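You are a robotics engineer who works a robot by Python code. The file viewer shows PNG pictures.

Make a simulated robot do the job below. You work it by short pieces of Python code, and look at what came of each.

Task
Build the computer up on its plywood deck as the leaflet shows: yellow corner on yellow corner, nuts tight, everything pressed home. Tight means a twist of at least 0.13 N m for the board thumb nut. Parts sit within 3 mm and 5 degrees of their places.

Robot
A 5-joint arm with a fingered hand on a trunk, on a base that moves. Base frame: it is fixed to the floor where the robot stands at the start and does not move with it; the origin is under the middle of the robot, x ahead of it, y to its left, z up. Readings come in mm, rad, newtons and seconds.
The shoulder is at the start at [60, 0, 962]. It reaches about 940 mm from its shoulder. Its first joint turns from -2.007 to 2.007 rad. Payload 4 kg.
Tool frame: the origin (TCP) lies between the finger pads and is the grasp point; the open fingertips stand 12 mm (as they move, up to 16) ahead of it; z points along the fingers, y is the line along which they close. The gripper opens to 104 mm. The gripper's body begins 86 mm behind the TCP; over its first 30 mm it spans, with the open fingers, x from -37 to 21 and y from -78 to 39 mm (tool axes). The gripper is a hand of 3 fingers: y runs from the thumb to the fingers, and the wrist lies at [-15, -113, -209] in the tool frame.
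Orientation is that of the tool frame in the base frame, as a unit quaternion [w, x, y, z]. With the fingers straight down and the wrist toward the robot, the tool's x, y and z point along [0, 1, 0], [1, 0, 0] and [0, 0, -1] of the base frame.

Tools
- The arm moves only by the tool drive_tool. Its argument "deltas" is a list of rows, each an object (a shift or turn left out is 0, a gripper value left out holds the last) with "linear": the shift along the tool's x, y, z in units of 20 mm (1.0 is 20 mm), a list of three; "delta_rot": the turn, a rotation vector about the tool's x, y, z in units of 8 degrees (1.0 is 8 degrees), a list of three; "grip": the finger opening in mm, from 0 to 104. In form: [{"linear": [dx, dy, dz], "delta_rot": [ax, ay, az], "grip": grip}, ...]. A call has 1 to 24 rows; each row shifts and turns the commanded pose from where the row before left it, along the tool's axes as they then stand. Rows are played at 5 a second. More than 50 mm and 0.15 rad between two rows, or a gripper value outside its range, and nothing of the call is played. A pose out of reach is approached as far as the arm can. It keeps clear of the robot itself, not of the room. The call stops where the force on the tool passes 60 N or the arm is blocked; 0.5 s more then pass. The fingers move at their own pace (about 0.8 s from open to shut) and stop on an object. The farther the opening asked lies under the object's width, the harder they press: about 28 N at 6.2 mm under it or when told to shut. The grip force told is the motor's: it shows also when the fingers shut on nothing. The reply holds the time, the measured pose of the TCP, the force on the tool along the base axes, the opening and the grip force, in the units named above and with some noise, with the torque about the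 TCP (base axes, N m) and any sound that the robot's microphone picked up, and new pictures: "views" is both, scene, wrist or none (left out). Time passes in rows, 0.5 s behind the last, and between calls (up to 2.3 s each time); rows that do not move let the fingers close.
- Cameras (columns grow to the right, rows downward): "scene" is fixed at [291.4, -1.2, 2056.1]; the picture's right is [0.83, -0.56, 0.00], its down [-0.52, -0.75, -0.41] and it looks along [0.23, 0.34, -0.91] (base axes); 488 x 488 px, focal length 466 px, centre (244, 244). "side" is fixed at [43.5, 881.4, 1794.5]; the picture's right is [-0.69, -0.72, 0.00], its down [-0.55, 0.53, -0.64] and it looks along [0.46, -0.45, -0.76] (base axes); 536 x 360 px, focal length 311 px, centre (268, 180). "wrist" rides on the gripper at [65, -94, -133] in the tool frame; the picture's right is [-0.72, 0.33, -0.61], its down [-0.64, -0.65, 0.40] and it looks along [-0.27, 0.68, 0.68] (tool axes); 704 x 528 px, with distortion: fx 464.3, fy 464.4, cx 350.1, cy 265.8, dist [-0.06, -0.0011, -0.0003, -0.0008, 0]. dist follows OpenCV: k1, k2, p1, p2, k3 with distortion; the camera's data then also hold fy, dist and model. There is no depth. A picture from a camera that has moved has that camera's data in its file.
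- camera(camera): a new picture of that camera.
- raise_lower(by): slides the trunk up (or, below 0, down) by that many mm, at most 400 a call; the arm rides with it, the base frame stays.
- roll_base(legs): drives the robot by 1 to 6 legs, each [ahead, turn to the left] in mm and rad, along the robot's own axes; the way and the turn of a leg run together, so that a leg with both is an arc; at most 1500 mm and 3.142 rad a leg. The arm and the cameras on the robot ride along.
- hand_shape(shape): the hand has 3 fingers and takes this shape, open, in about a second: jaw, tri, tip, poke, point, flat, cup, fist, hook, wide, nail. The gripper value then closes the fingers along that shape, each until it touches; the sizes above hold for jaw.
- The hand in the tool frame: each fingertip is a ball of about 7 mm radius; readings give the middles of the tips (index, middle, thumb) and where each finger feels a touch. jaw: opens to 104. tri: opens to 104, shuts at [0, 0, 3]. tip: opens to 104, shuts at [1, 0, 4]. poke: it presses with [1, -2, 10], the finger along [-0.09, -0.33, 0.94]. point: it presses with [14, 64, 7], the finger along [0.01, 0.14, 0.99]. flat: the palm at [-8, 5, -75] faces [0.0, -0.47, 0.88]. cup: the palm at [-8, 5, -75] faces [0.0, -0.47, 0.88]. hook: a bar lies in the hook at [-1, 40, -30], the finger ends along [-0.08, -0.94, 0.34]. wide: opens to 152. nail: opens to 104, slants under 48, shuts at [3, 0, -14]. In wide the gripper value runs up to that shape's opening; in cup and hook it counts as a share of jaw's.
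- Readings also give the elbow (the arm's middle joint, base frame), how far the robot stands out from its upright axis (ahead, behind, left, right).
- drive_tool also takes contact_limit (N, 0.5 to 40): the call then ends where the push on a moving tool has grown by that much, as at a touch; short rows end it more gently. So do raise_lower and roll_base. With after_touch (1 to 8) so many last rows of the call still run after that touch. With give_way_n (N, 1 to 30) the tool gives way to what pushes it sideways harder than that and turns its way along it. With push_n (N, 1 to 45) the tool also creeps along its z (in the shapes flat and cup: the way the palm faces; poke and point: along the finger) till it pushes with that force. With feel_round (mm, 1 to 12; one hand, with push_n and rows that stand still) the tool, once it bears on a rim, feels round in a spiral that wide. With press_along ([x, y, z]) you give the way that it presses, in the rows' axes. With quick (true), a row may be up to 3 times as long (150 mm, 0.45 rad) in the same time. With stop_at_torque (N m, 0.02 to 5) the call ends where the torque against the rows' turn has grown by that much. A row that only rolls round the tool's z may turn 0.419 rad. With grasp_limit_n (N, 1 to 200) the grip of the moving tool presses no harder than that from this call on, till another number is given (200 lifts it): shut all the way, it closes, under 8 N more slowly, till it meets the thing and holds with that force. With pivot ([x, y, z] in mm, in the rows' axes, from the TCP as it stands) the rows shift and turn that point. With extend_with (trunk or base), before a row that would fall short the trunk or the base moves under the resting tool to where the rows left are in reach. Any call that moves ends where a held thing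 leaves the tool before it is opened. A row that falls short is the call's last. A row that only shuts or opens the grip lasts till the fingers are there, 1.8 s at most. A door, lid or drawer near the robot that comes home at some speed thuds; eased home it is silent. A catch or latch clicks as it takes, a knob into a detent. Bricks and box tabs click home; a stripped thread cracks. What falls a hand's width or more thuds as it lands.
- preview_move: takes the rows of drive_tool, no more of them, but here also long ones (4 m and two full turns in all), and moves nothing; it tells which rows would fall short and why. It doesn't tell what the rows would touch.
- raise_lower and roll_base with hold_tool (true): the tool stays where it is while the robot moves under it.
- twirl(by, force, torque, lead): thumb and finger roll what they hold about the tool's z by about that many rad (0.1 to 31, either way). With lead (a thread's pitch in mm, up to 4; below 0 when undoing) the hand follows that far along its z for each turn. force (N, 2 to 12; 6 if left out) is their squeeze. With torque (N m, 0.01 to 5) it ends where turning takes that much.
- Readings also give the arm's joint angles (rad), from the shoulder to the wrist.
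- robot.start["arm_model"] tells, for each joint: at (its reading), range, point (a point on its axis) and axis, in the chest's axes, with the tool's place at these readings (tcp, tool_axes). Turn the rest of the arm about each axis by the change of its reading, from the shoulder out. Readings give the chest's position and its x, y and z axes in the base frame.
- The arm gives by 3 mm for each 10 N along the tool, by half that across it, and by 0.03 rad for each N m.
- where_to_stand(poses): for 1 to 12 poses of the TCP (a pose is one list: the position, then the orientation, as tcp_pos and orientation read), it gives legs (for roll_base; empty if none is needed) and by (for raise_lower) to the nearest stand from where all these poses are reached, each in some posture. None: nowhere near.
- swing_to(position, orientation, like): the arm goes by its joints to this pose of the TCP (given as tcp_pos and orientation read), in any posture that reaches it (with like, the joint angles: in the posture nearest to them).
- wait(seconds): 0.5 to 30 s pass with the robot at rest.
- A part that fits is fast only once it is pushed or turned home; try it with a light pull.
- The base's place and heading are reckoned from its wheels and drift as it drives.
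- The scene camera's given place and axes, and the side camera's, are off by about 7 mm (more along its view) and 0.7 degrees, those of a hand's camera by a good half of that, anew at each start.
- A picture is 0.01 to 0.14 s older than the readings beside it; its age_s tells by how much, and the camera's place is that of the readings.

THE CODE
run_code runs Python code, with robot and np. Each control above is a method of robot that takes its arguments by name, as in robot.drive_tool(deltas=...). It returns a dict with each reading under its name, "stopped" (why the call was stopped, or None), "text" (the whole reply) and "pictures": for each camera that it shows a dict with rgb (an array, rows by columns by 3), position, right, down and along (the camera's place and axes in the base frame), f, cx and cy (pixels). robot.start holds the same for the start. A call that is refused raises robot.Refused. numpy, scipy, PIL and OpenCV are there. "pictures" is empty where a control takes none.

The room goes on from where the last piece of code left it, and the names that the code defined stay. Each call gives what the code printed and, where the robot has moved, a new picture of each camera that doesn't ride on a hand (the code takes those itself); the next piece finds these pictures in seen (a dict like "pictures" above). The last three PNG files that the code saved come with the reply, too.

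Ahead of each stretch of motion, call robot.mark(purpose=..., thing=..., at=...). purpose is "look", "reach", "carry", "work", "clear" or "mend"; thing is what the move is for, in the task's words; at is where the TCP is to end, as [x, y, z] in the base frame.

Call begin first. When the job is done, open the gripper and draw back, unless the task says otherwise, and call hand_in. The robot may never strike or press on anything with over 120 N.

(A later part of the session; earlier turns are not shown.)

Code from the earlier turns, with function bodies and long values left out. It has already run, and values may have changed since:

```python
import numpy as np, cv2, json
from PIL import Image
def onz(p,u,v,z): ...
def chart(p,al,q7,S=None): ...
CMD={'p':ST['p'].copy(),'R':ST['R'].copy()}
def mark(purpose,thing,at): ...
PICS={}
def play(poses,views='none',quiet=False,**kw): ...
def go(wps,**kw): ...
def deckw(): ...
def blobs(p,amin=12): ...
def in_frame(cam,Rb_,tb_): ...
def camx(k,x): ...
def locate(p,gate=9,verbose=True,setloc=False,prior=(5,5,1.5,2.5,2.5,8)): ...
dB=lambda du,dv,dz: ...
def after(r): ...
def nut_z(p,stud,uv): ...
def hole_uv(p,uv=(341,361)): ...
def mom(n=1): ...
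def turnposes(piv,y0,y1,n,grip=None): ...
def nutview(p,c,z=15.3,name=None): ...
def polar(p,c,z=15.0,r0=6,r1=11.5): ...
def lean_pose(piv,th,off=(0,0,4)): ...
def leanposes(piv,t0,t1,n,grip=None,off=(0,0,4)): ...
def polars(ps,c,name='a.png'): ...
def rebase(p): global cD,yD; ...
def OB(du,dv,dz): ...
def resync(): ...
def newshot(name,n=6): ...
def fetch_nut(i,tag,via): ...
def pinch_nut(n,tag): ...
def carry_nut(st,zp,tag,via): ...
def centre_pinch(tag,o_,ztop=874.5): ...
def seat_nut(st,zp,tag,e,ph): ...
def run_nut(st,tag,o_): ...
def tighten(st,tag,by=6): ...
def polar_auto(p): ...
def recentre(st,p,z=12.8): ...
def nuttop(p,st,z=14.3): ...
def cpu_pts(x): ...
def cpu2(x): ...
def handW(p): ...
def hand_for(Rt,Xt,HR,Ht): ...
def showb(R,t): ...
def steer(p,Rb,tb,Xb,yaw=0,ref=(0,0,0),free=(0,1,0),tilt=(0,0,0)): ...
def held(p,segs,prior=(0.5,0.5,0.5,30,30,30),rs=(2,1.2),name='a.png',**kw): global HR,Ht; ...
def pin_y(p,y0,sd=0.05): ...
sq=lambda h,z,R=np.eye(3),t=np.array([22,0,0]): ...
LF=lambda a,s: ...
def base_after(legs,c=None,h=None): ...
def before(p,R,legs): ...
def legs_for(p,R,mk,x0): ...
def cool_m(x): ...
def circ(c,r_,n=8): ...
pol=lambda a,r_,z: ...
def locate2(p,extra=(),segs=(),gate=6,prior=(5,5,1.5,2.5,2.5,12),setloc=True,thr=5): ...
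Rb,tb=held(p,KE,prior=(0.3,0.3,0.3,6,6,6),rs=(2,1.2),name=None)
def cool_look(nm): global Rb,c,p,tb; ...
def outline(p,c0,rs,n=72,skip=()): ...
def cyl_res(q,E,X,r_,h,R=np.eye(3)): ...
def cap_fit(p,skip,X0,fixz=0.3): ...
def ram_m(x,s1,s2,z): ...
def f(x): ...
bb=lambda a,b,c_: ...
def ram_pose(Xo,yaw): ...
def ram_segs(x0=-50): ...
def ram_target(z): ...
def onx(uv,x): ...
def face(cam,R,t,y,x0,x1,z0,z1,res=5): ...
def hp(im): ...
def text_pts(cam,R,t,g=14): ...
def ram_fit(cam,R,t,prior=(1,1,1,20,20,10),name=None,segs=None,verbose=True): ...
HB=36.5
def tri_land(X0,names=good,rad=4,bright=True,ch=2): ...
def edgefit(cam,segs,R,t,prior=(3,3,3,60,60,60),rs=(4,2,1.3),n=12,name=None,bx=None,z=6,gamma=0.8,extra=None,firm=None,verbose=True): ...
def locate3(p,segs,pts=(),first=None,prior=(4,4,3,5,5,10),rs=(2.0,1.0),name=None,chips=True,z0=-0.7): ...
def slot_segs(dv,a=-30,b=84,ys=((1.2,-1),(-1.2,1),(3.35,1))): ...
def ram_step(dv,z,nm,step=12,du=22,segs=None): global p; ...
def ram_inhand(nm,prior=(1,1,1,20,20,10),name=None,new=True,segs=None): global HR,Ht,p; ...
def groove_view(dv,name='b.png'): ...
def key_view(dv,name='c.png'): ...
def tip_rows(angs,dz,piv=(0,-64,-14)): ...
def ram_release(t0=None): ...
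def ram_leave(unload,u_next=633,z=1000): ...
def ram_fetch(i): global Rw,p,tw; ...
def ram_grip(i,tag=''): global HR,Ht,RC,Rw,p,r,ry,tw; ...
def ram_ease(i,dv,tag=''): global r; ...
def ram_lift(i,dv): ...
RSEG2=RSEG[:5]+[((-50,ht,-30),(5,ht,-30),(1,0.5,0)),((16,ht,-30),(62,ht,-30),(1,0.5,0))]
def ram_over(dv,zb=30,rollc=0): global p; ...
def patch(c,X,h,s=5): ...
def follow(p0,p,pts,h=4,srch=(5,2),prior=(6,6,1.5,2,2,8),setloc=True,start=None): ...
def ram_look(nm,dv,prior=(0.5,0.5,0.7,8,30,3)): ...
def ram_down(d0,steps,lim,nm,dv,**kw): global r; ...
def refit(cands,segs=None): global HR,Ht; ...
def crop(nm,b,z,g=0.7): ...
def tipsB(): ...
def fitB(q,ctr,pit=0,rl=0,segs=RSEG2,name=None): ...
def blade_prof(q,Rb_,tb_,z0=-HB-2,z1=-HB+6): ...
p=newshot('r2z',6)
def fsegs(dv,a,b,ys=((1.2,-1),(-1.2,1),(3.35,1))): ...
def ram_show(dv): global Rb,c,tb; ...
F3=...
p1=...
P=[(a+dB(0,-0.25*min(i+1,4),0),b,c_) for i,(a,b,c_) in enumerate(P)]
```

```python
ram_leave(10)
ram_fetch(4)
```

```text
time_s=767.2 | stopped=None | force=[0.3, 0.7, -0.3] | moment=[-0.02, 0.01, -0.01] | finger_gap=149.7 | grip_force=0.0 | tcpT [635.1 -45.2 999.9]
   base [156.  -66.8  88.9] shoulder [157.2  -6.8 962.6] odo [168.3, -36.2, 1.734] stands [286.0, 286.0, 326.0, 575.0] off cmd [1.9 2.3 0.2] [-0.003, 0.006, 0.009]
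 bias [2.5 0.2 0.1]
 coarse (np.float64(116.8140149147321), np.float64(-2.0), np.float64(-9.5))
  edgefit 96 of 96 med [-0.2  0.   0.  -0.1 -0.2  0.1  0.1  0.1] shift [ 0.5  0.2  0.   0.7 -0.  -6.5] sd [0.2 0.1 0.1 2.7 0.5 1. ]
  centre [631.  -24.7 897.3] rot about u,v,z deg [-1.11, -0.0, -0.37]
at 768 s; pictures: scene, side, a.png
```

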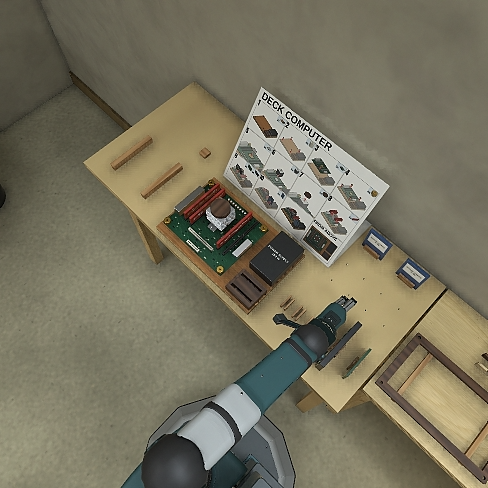

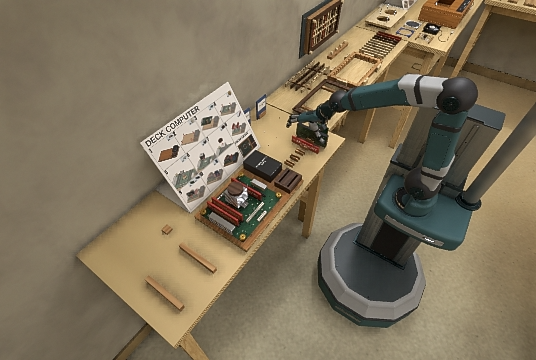

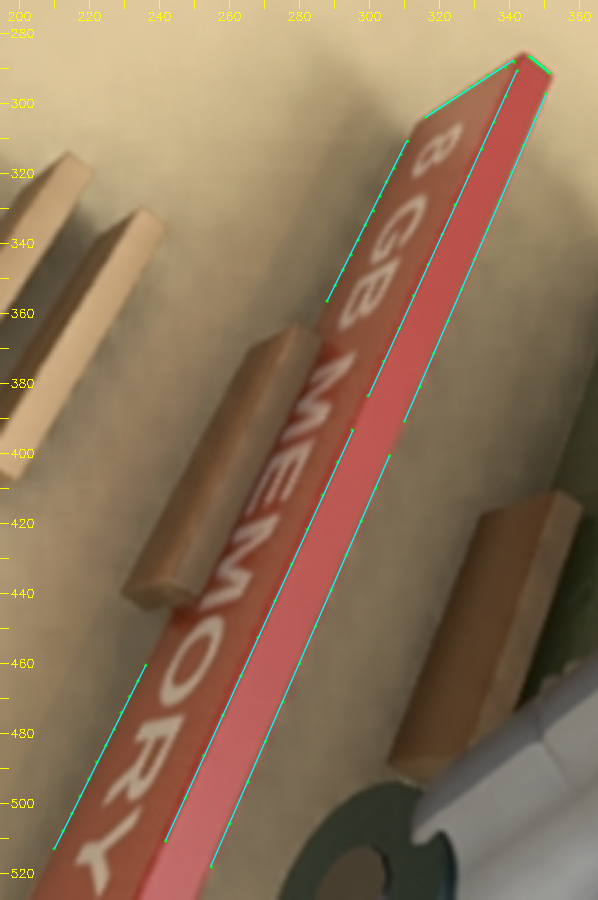

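```python
ram_grip(4)
ram_ease(4,-76)
Image.fromarray(crop('r4d',(220,200,420,528),3.6,0.6)).save('a.png')
```

```text
lean -0.3
  edgefit 94 of 96 med [-0.1  0.   0.1 -0.1 -0.2  0.   0.2  0.1] shift [ 0.   0.1 -0.  -5.9  0.   0.9] sd [0.3 0.1 0.2 2.5 0.5 1. ]
 tips in stick [[77.1, 1.3, -2.4], [-78.4, 1.8, -0.5]]
time_s=771.0 | stopped=None | force=[0.9, -0.2, 1.9] | moment=[-0.02, 0.05, 0.03] | finger_gap=135.5 | grip_force=9.3 | tcpT [621.6 -38.4 885.1]
   > mean force: [0.07, -0.03, 1.06]
   > touch: [[6.0, 68.1, -11.8], -, [-0.5, -64.7, -10.4]]
   off cmd [-1.   2.7  1.7] [-0.003, 0.006, 0.005]
[[5.5, 72.6, -7.2], [-11.1, 72.3, -4.6], [0.7, -73.0, -7.3]]
  edgefit 58 of 60 med [-0.2 -0.   0.3  0.2 -0.1] shift [-0.   0.   0.1 -1.4  0.1 -0.4] sd [0.2 0.2 0.4 3.7 4.3 1.8]
  text 6 0.08
  ends in hand [[5.6, 65.5, -12.8], [-0.8, -65.7, -12.0]] roll 1.3
time_s=772.1 | stopped=None | force=[-0.2, -0.1, -0.2] | moment=[-0.02, 0.02, 0.01] | finger_gap=131.6 | grip_force=7.5 | tcpT [620.4 -39.2 895.6]
   > touch: [[5.8, 67.3, -10.0], -, [-1.0, -65.8, -11.4]]
   off cmd [-2.1  1.7  1.2] [-0.002, 0.004, 0.005]
[[5.5, 73.1, -6.2], [-11.7, 71.5, -4.8], [0.0, -73.4, -6.4]]
  edgefit 56 of 60 med [-0.4 -0.   0.2  0.1  0. ] shift [-0.2  0.2  0.4 -3.  -0.1 -1.8] sd [0.2 0.2 0.4 3.9 4.5 1.9]
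  text 6 0.15
  ends in hand [[5.5, 65.1, -10.8], [-1.4, -66.1, -11.4]] roll 1.0
at 772 s; pictures: scene, side, a.png
```

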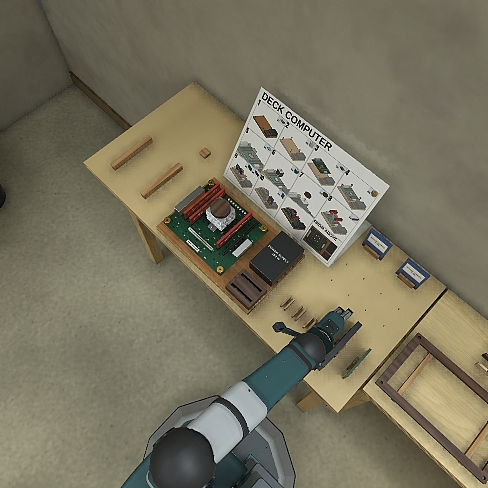

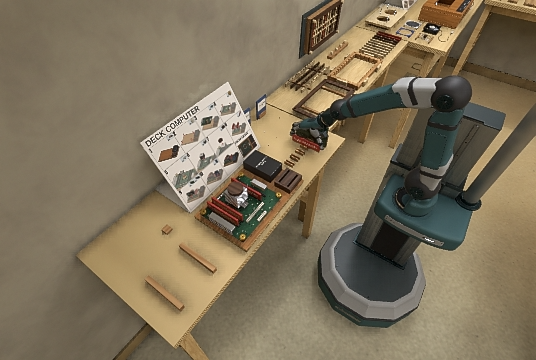

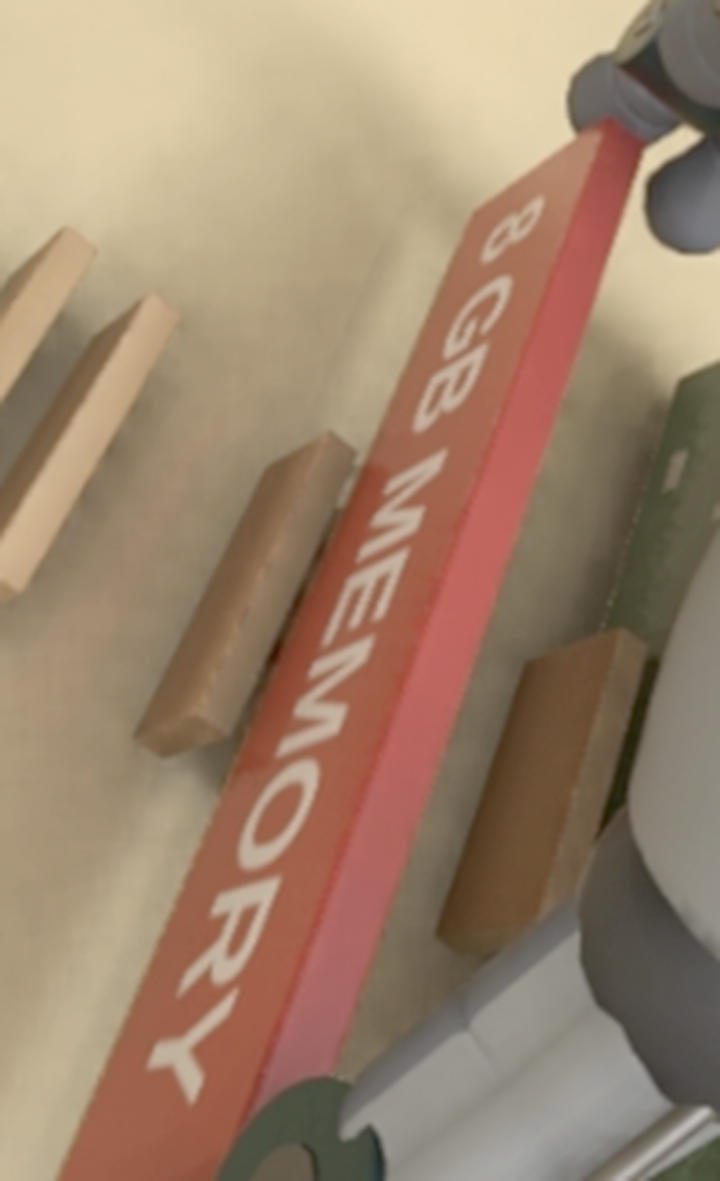

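```python
ram_lift(4,-76)
Image.fromarray(cv2.resize(p['rgb'],None,fx=2,fy=2,interpolation=cv2.INTER_LANCZOS4)).save('b.png')
```

```text
time_s=774.1 | stopped=None | force=[0.5, 0.2, -0.6] | moment=[0.01, -0.01, -0.04] | finger_gap=131.6 | grip_force=7.0 | tcpT [ 658.9  -43.8 1016.5]
   > touch: [[5.8, 68.5, -10.2], -, [-1.0, -64.6, -11.2]]
   off cmd [0.4 0.1 0.5] [-0.005, 0.009, 0.008]
  edgefit 81 of 84 med [ 0.1  0.  -0.2 -0.1 -0.2  0.2 -0.4] shift [ 0.1 -0.1 -0.2  1.7 -0.8  0.7] sd [0.2 0.2 0.4 3.6 2.8 1.8]
  text 6 0.15
  ends in hand [[5.5, 65.5, -10.9], [-1.5, -65.7, -11.6]] roll 0.5
at 774 s; pictures: scene, side, a.png, b.png
```

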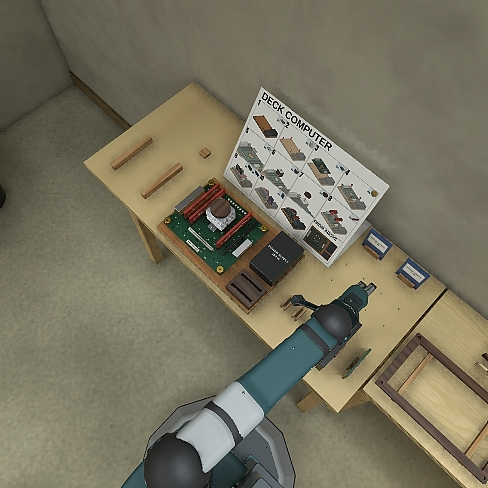

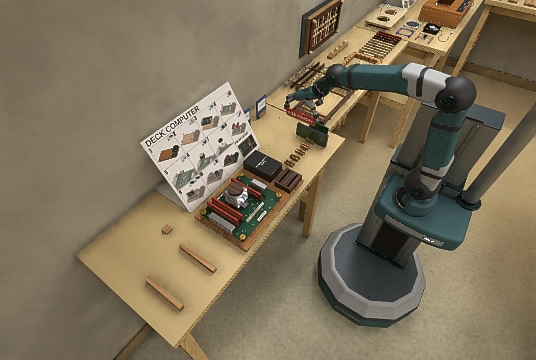

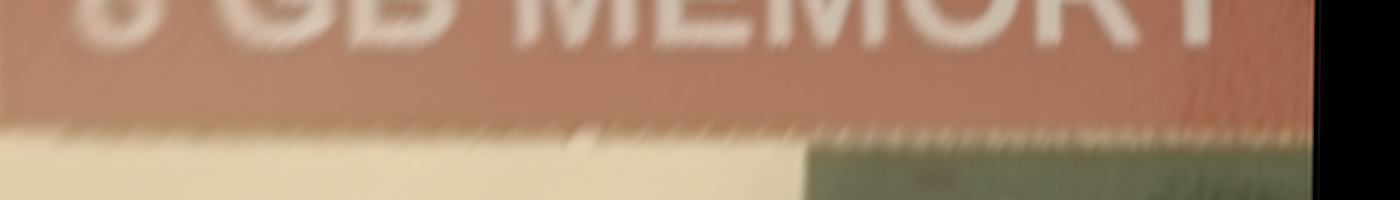

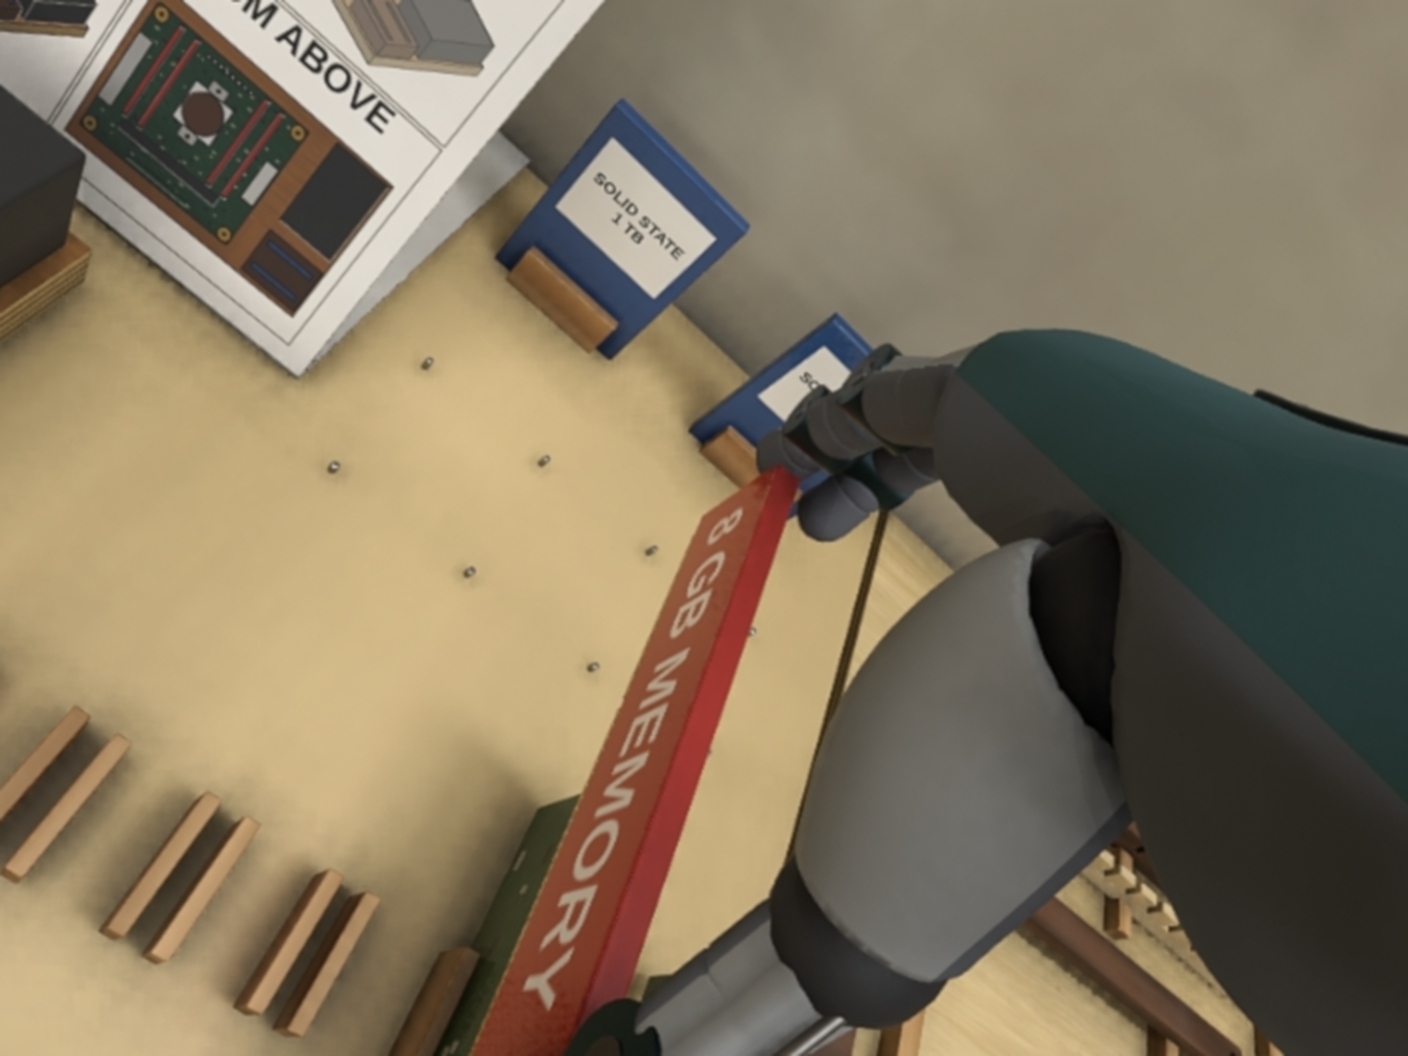

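```python
ram_over(-76,zb=38,rollc=-0.5)
ram_inhand('r4g',prior=(0.5,0.5,0.7,10,10,3),segs=RSEG2)
follow(PICS['r3g'],p,F3,srch=(9,2))
ram_show(-76)
```

```text
time_s=776.5 | stopped=None | force=[0.0, 0.1, -0.8] | moment=[-0.03, 0.03, 0.0] | finger_gap=132.5 | grip_force=7.2 | tcpT [ 668.1  296.5 1017.8]
   > touch: [[7.1, 66.5, -9.2], -, [-0.1, -66.0, -10.9]]
   base [164.8 275.5  88.6] shoulder [166.3 335.5 962.1] odo [110.8, 300.6, 1.726] stands [286.0, 286.0, 326.0, 589.0] off cmd [0.5 0.5 2.3] [-0.005, 0.003, 0.008]
 off 0.011079716235855325
time_s=777.7 | stopped=None | force=[-1.3, 0.2, -1.0] | moment=[-0.01, 0.02, 0.02] | finger_gap=132.5 | grip_force=7.1 | tcpT [676.  299.6 960.1]
   > touch: [[6.2, 66.6, -9.4], -, [-0.2, -65.4, -11.0]]
   off cmd [ 0.8 -0.1  1.7] [-0.004, 0.004, 0.007]
  edgefit 73 of 84 med [-0.1  0.1  0.3 -0.1  0.1  1.4  0.8] shift [ 0.1 -0.  -0.1  1.1 -0.2  0.6] sd [0.2 0.1 0.3 2.9 3.8 1.4]
  text 6 0.15
  ends in hand [[5.5, 65.0, -10.8], [-0.5, -66.2, -11.8]] roll 0.4
  follow: 9 of 12 res [0.3, 0.2, 0.1, 0.1, 0.4, 0.3, 0.2, 0.2, 1.0] shift [-1.5  5.2  0.4  0.1  0.3  8.5] hand [ 19.5 -72.1  64.3]
  centre [ 19.  -69.4  75.6] rot about du,dv,z deg [-1.1, 0.43, 0.42]
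  blade rear, notch, front [[84.41, -69.67, 38.57], [30.71, -70.06, 38.98], [-46.98, -70.62, 39.57]]
at 778 s; pictures: scene, side, a.png
```

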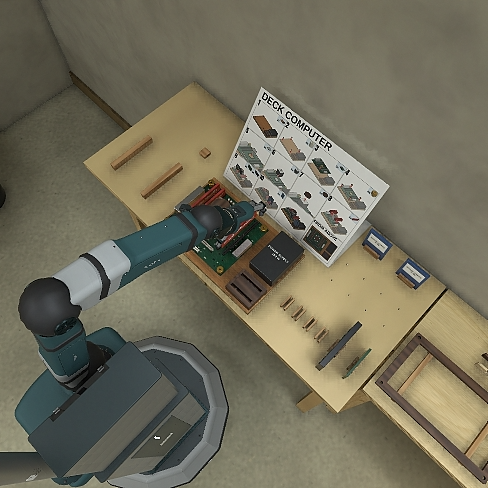

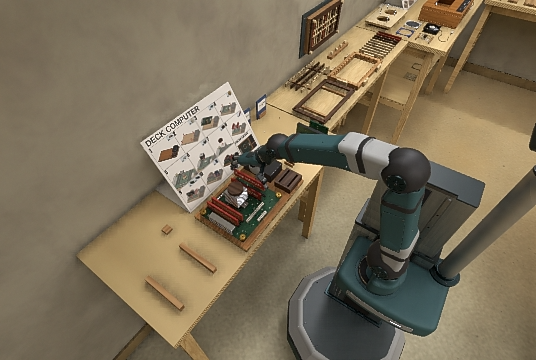

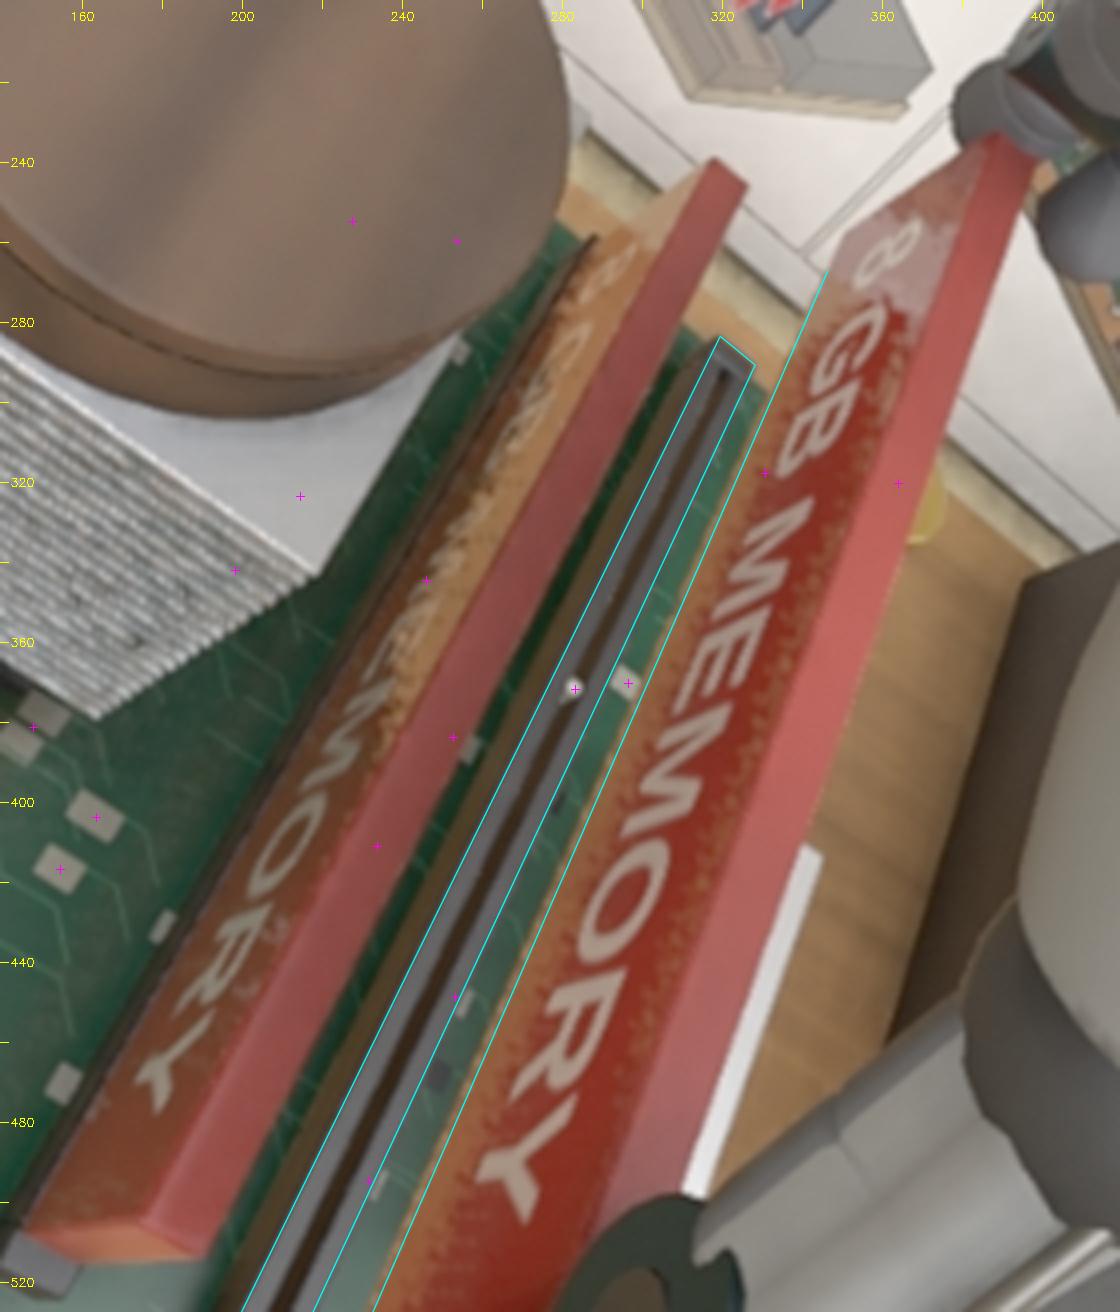

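```python
print('stick 3',*fitB(p,(20.7,-52,39),0,0))
g=p;c0=g['bcam']
F4=[onz(c0,*uv,z) for uv,z in [((164,404),0.5),((154.5,416),0.5),((180,431),0.5),((155,470),0.5),((257,387),0.5),((254,287),0.5),((322,244),38),((186,503),38),((323,287),6.6)]]+[np.array(x) for x in [(-28,-23,0.5),(-40.4,-37,0.5),(-43.3,-14,0.5)]]
REF=dict(p=g,pts=F4,segs=RSEG2[:6])
p1,al1,q1=steer(p,Rb,tb,(20.8,-74.9,12.5),ref=(0,0,-HB),free=(1,0,0))
go([(p1+[0,0,12],al1,q1),(p1,al1,q1)],step=13,quiet=True)
ram_look('r4h',-76,prior=(0.3,0.3,0.3,6,4,3));print(*fitB(p,tb,0,0));print('stick 3',*fitB(p,(20.7,-52,39),0,0))
```

```text
stick 3 [20.9, -52.3, 39.3] [1.0, 0.7, -0.2] [[86.1, -51.9, 2.0], [32.5, -51.7, 2.6], [-45.2, -51.5, 3.6]]
  tilt deg -1.2 off 0.0004 move [  1.9  -4.7 -26.6]
  edgefit 59 of 72 med [ 0.  -0.1  0.  -0.  -0.   1.3] shift [-0.  -0.   0.  -1.3  0.7 -0.4] sd [0.1 0.1 0.2 2.5 2.9 1.2]
  text 5 0.11
  ends in hand [[5.6, 65.1, -10.9], [-1.3, -66.1, -12.0]] roll 0.3
  follow: 12 of 12 res [0.2, 0.1, 0.2, 0.2, 1.0, 1.7, 0.1, 0.6, 4.0, 0.1, 0.1, 0.2] shift [ 0.   0.1  0.6  0.6 -1.2  1.3] hand [ 22.4 -76.2  38.8]
  centre [ 21.9 -73.8  50.2] rot about du,dv,z deg [-1.07, 0.07, 0.46]
  blade rear, notch, front [[87.56, -74.01, 13.65], [33.86, -74.44, 13.72], [-43.83, -75.06, 13.82]]
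[22.1, -74.0, 50.0] [-0.7, -0.0, 0.5] [[87.8, -73.9, 13.5], [34.1, -74.4, 13.5], [-43.6, -75.1, 13.5]]
stick 3 [21.4, -52.8, 37.9] [1.0, -0.5, 0.2] [[87.4, -51.9, 2.0], [33.7, -52.1, 1.5], [-44.0, -52.3, 0.8]]
at 779 s; pictures: scene, side, a.png, b.png
```

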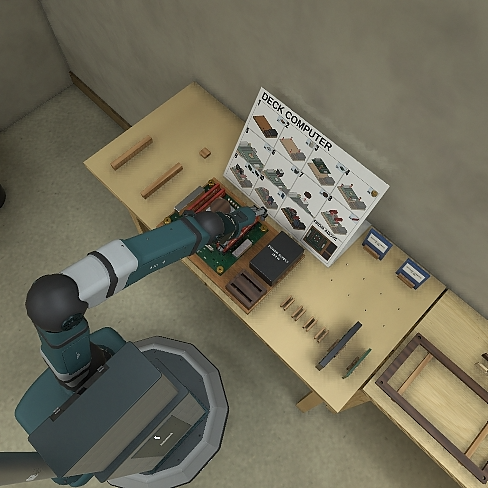

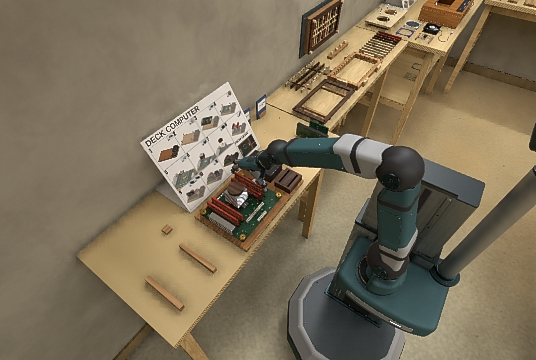

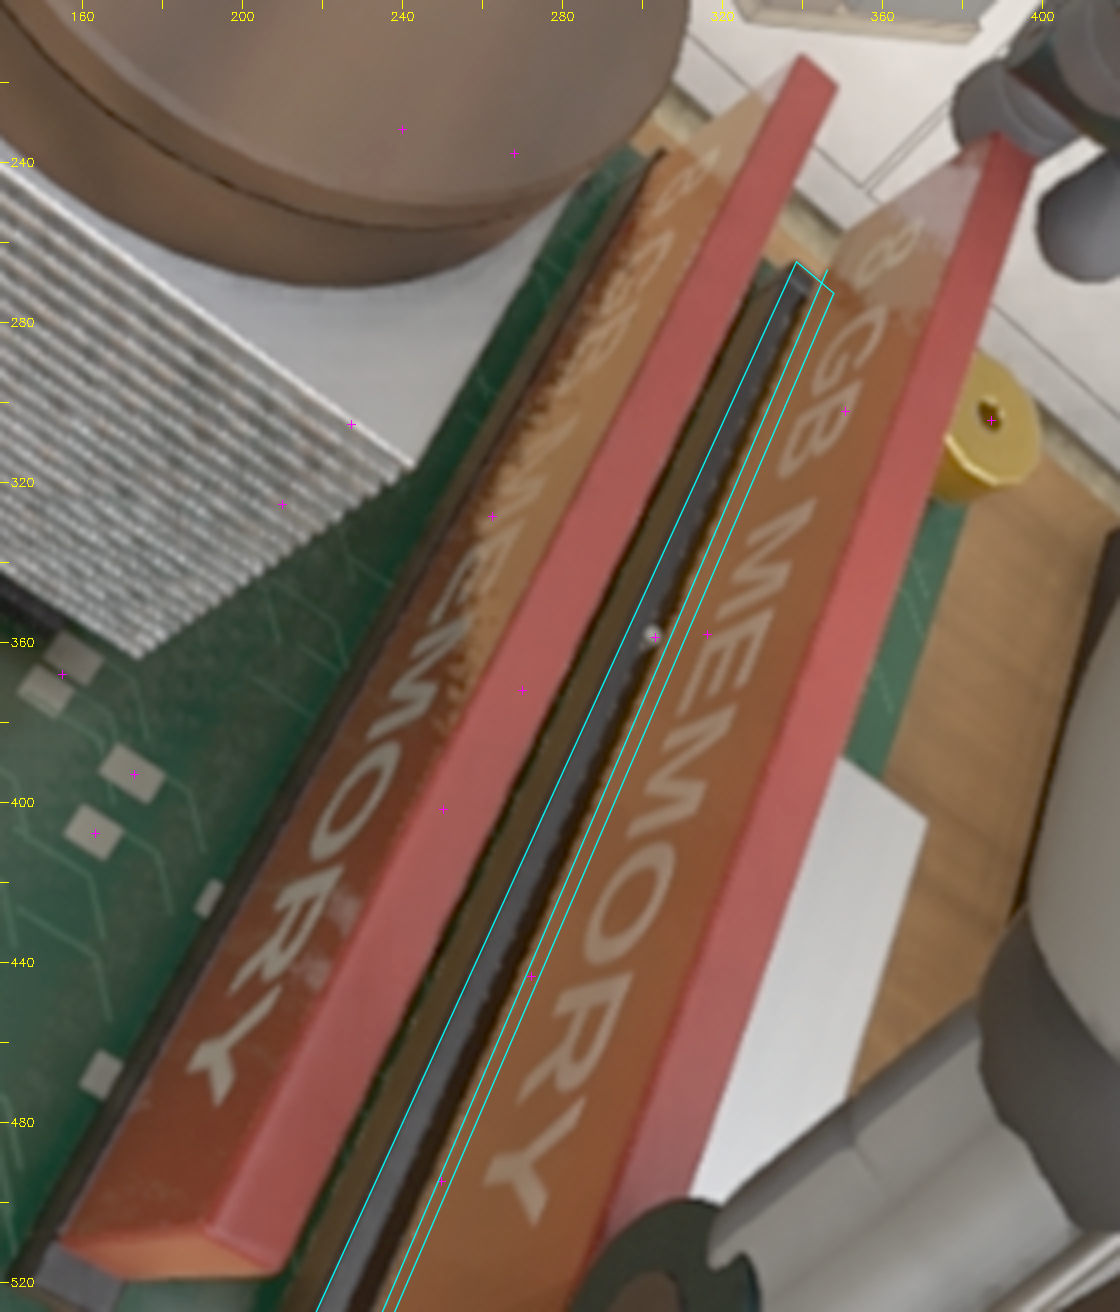

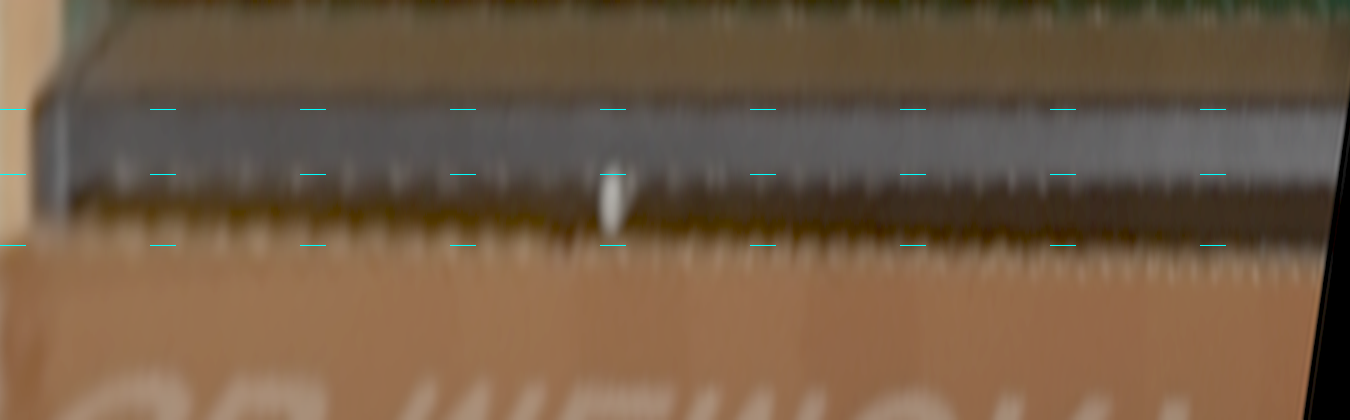

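```python
mark('work','memory stick',OB(21,-77,30))
p1,al1,q1=steer(p,Rb,tb,(20.7,-74.9,11.8),ref=(0,0,-HB),free=(1,0,0))
R1=chart(p1,al1,q1)[0];P=[(p1.copy(),R1,None)]
for s in[1.0]*5: p1=p1-[0,0,s];P.append((p1.copy(),R1,None))
r=play(P,contact_limit=3.5)
ram_look('r4i',-76);print(*fitB(p,tb,0,0))
```

```text
tilt deg -0.8 off 0.0002 move [-1.2 -0.5 -1.9]
time_s=780.5 | stopped=None | force=[-0.6, -0.5, 3.5] | moment=[0.01, 0.02, 0.03] | finger_gap=132.5 | grip_force=6.7 | tcpT [676.7 293.8 929. ]
   > touch: [[6.4, 66.9, -11.1], -, [-1.8, -65.6, -11.9]]
   off cmd [ 1.  -0.6  4.1] [-0.003, 0.001, 0.006]
  edgefit 69 of 72 med [ 0.1  0.   0.2  0.1 -0.   0.9] shift [ 0.  -0.  -0.1 -0.1 -0.4 -0.3] sd [0.2 0.1 0.3 2.8 4.2 1.4]
  text 6 0.21
  ends in hand [[5.6, 65.2, -11.4], [-1.6, -66.0, -12.4]] roll -0.1
  follow: 12 of 12 res [0.2, 0.1, 0.3, 0.3, 4.7, 2.7, 0.2, 0.6, 0.2, 0.2, 0.1, 0.1] shift [ 0.4  0.6  0.4  0.5 -0.5 -1.1] hand [ 20.3 -76.8  33.4]
  centre [ 19.9 -74.7  45.2] rot about du,dv,z deg [-0.43, -0.27, 0.04]
  blade rear, notch, front [[85.72, -74.89, 9.02], [32.02, -74.93, 8.77], [-45.68, -74.99, 8.42]]
[20.0, -74.9, 44.9] [0.2, -0.4, 0.1] [[85.9, -74.7, 8.8], [32.2, -74.8, 8.5], [-45.5, -74.9, 8.0]]
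at 780 s; pictures: scene, side, a.png, b.png
```

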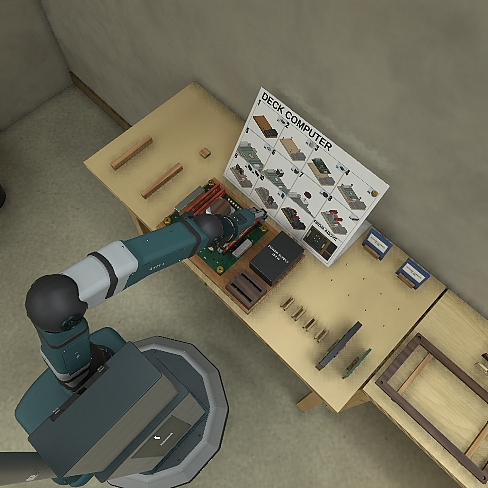

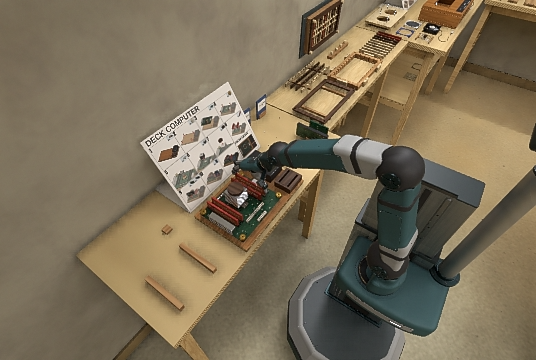

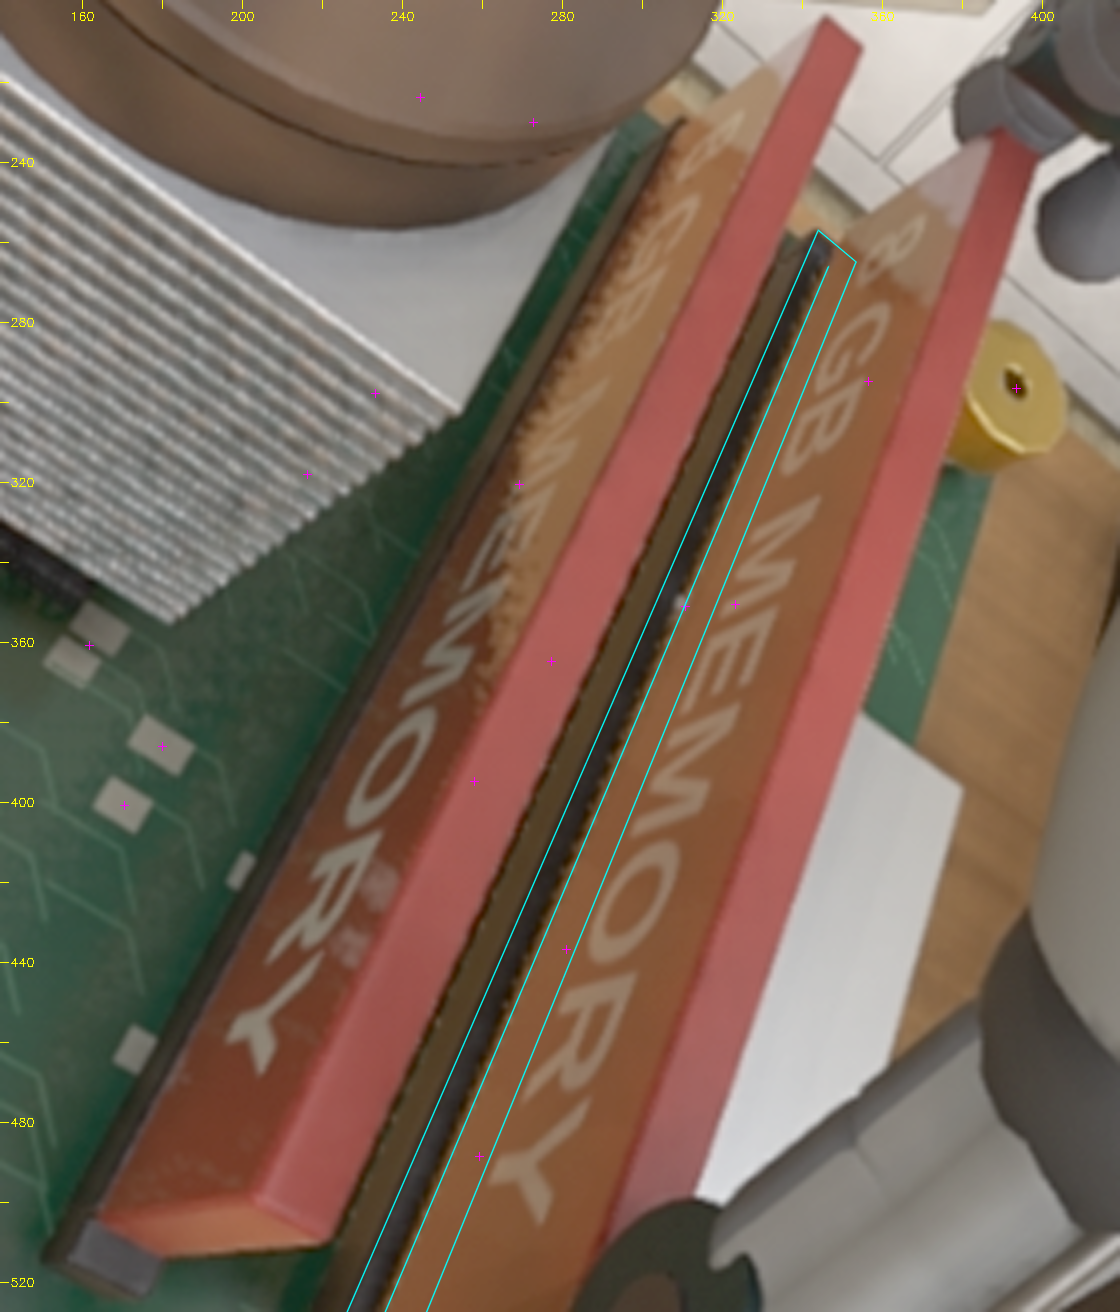

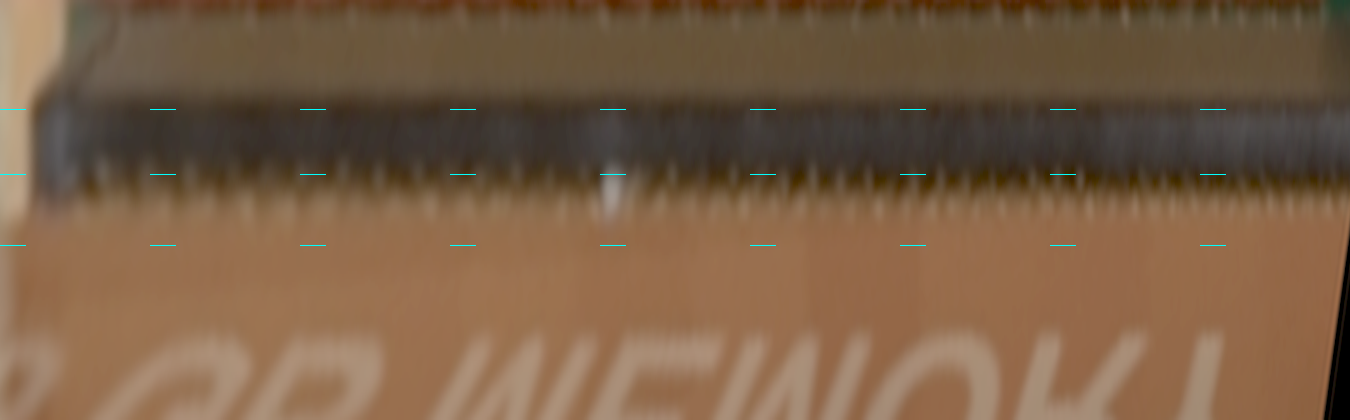

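```python
P=tip_rows([0,0,0,0.001,0.002,0.003,0.003,0.004],[0,1.2,1.3,1.3,1.3,1.3,1.3,1.3]);P=[(a+dB(-0.12*i,-0.05*i,0),b,c_) for i,(a,b,c_) in enumerate(P)]
r=play(P,contact_limit=16,grasp_limit_n=20);ram_look('r4j',-76,prior=(1,1,1.5,10,30,4))
```

```text
time_s=782.3 | stopped=None | force=[-1.0, 0.8, 15.7] | moment=[0.04, -0.07, 0.09] | finger_gap=127.3 | grip_force=19.8 | tcpT [675.5 294.1 925.5]
   > touch: [[6.4, 68.8, -12.4], -, [0.4, -63.7, -12.1]]
   off cmd [ 0.8 -0.1 10.5] [-0.005, -0.007, 0.011]
  edgefit 68 of 72 med [-0.4 -0.1  0.3  0.2  0.   0.1] shift [-0.1  0.1  0.2 -2.   0.8 -1.1] sd [0.2 0.2 0.4 3.5 3.3 1.7]
  text 6 0.17
  ends in hand [[5.9, 67.1, -13.0], [-1.0, -64.1, -12.3]] roll 1.1
  follow: 11 of 12 res [0.1, 0.3, 0.2, 0.2, 4.4, 3.8, 0.2, 4.1, 0.1, 0.2, 0.1] shift [-0.6 -0.2  0.7 -0.1 -0.6  0.5] hand [ 19.3 -76.4  29.4]
  centre [ 20.8 -73.8  42. ] rot about du,dv,z deg [-1.78, -0.78, 0.14]
  blade rear, notch, front [[86.99, -74.81, 6.42], [33.29, -74.95, 5.7], [-44.4, -75.15, 4.64]]
at 782 s; pictures: scene, side, a.png, b.png
```

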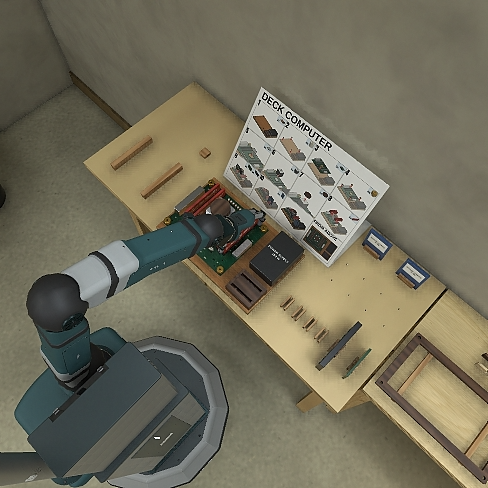

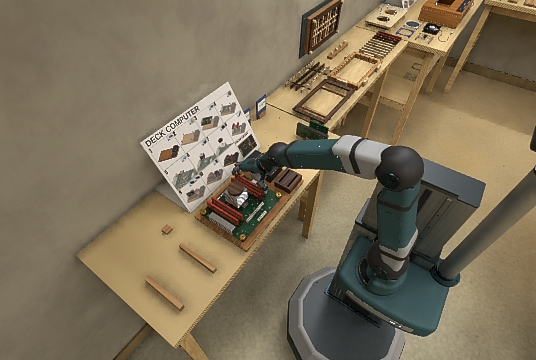

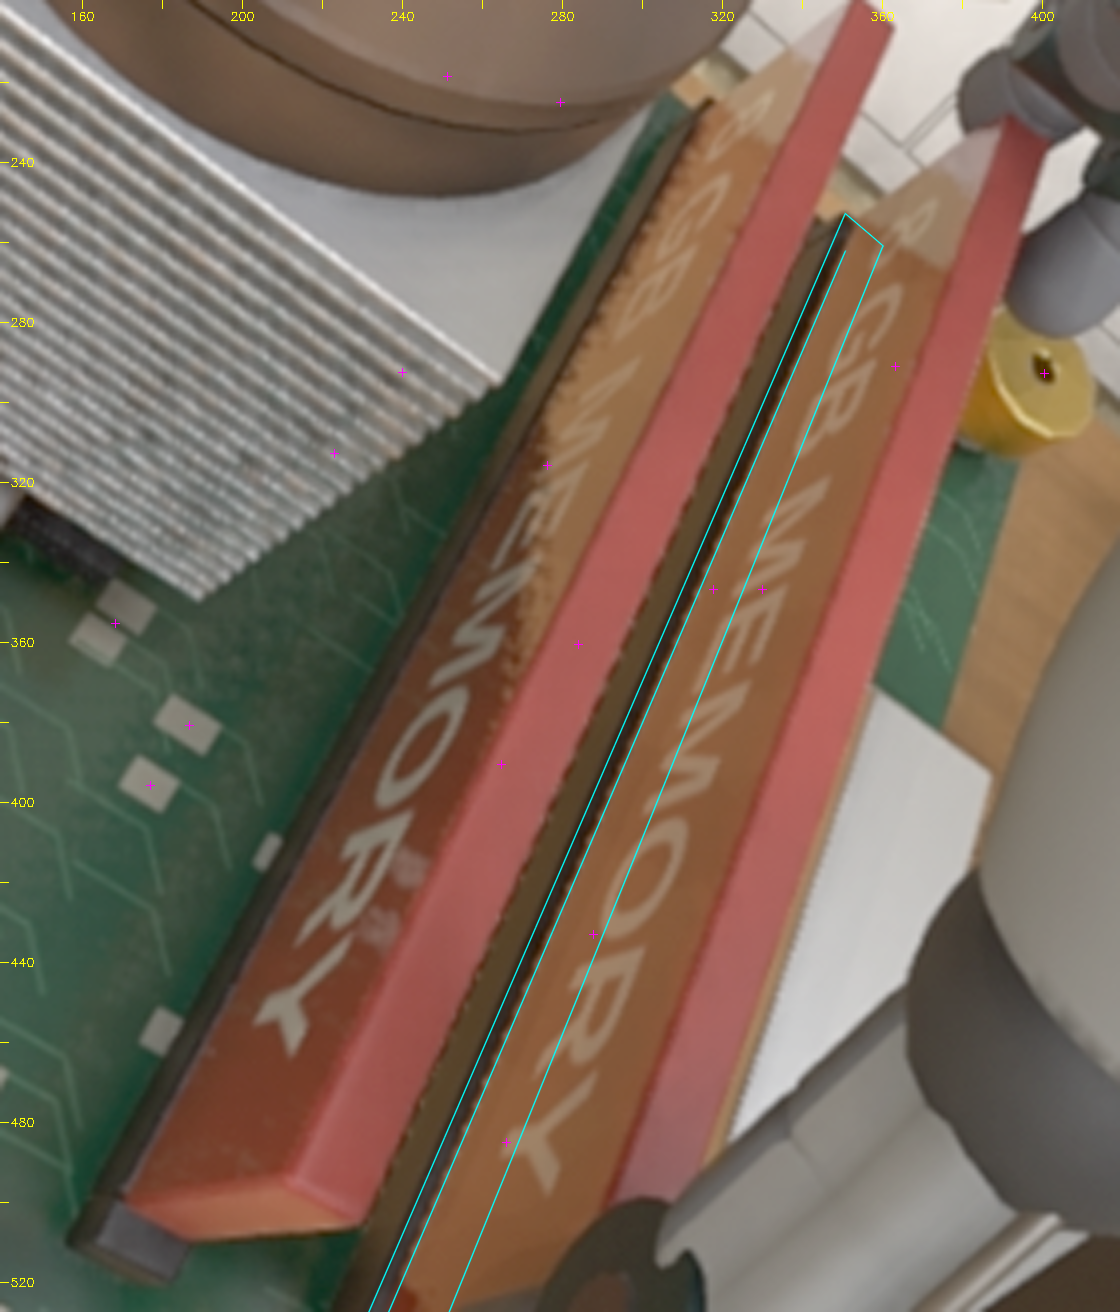

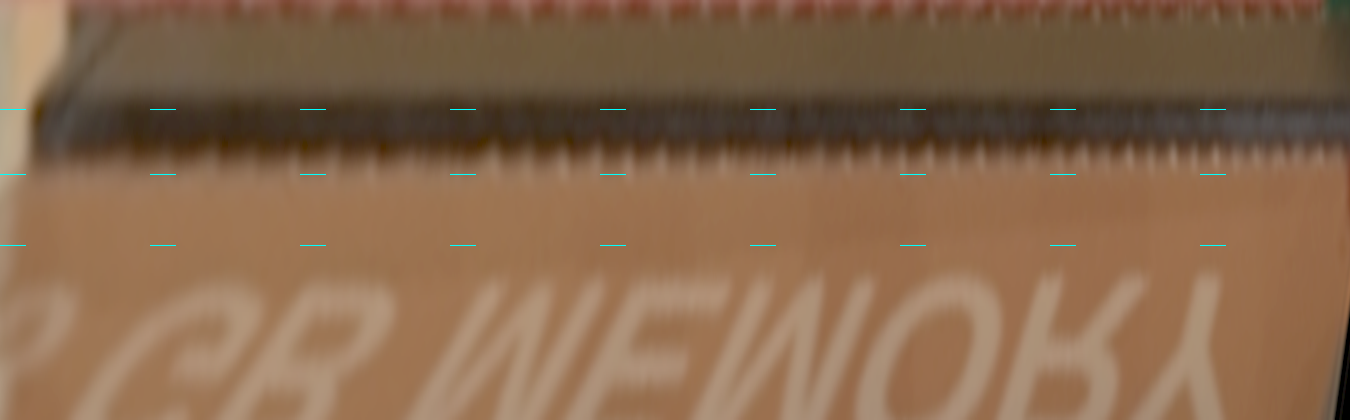

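```python
P=tip_rows([0.005]*6,[0.95]*6);P=[(a+dB(0,-0.25*min(i+1,4),0),b,c_) for i,(a,b,c_) in enumerate(P)]
r=play(P,contact_limit=12,grasp_limit_n=22);ram_look('r4k',-76,prior=(1,1,1.5,10,30,4))
```

```text
time_s=784.0 | stopped=None | force=[-2.3, 1.1, 15.9] | moment=[-0.04, -0.43, 0.08] | finger_gap=129.0 | grip_force=22.4 | tcpT [675.4 293.7 916.6]
   > touch: [[6.6, 69.6, -17.0], [-12.7, 63.4, 4.2], [-1.2, -62.5, -14.6]]
   > heard: snap
   off cmd [1.1 0.5 9.2] [-0.007, -0.008, 0.003]
  edgefit 65 of 72 med [-0.1 -0.1  0.4  0.2  0.2  0.2] shift [-0.1  0.   0.1 -1.   1.1 -0.6] sd [0.2 0.2 0.3 3.6 3.6 1.8]
  text 5 0.15
  ends in hand [[6.5, 67.2, -18.3], [-0.8, -64.0, -15.6]] roll -1.5
  follow: 11 of 12 res [0.3, 0.2, 0.2, 0.2, 7.3, 3.7, 0.2, 7.3, 0.2, 0.1, 0.1] shift [-0.5 -0.2  1.   0.2 -0.8  0.5] hand [ 19.1 -78.3  21.7]
  centre [ 21.2 -75.4  38.6] rot about du,dv,z deg [0.81, -0.05, 0.09]
  blade rear, notch, front [[86.92, -74.82, 2.18], [33.22, -74.9, 2.13], [-44.48, -75.01, 2.07]]
at 784 s; pictures: scene, side, a.png, b.png
```

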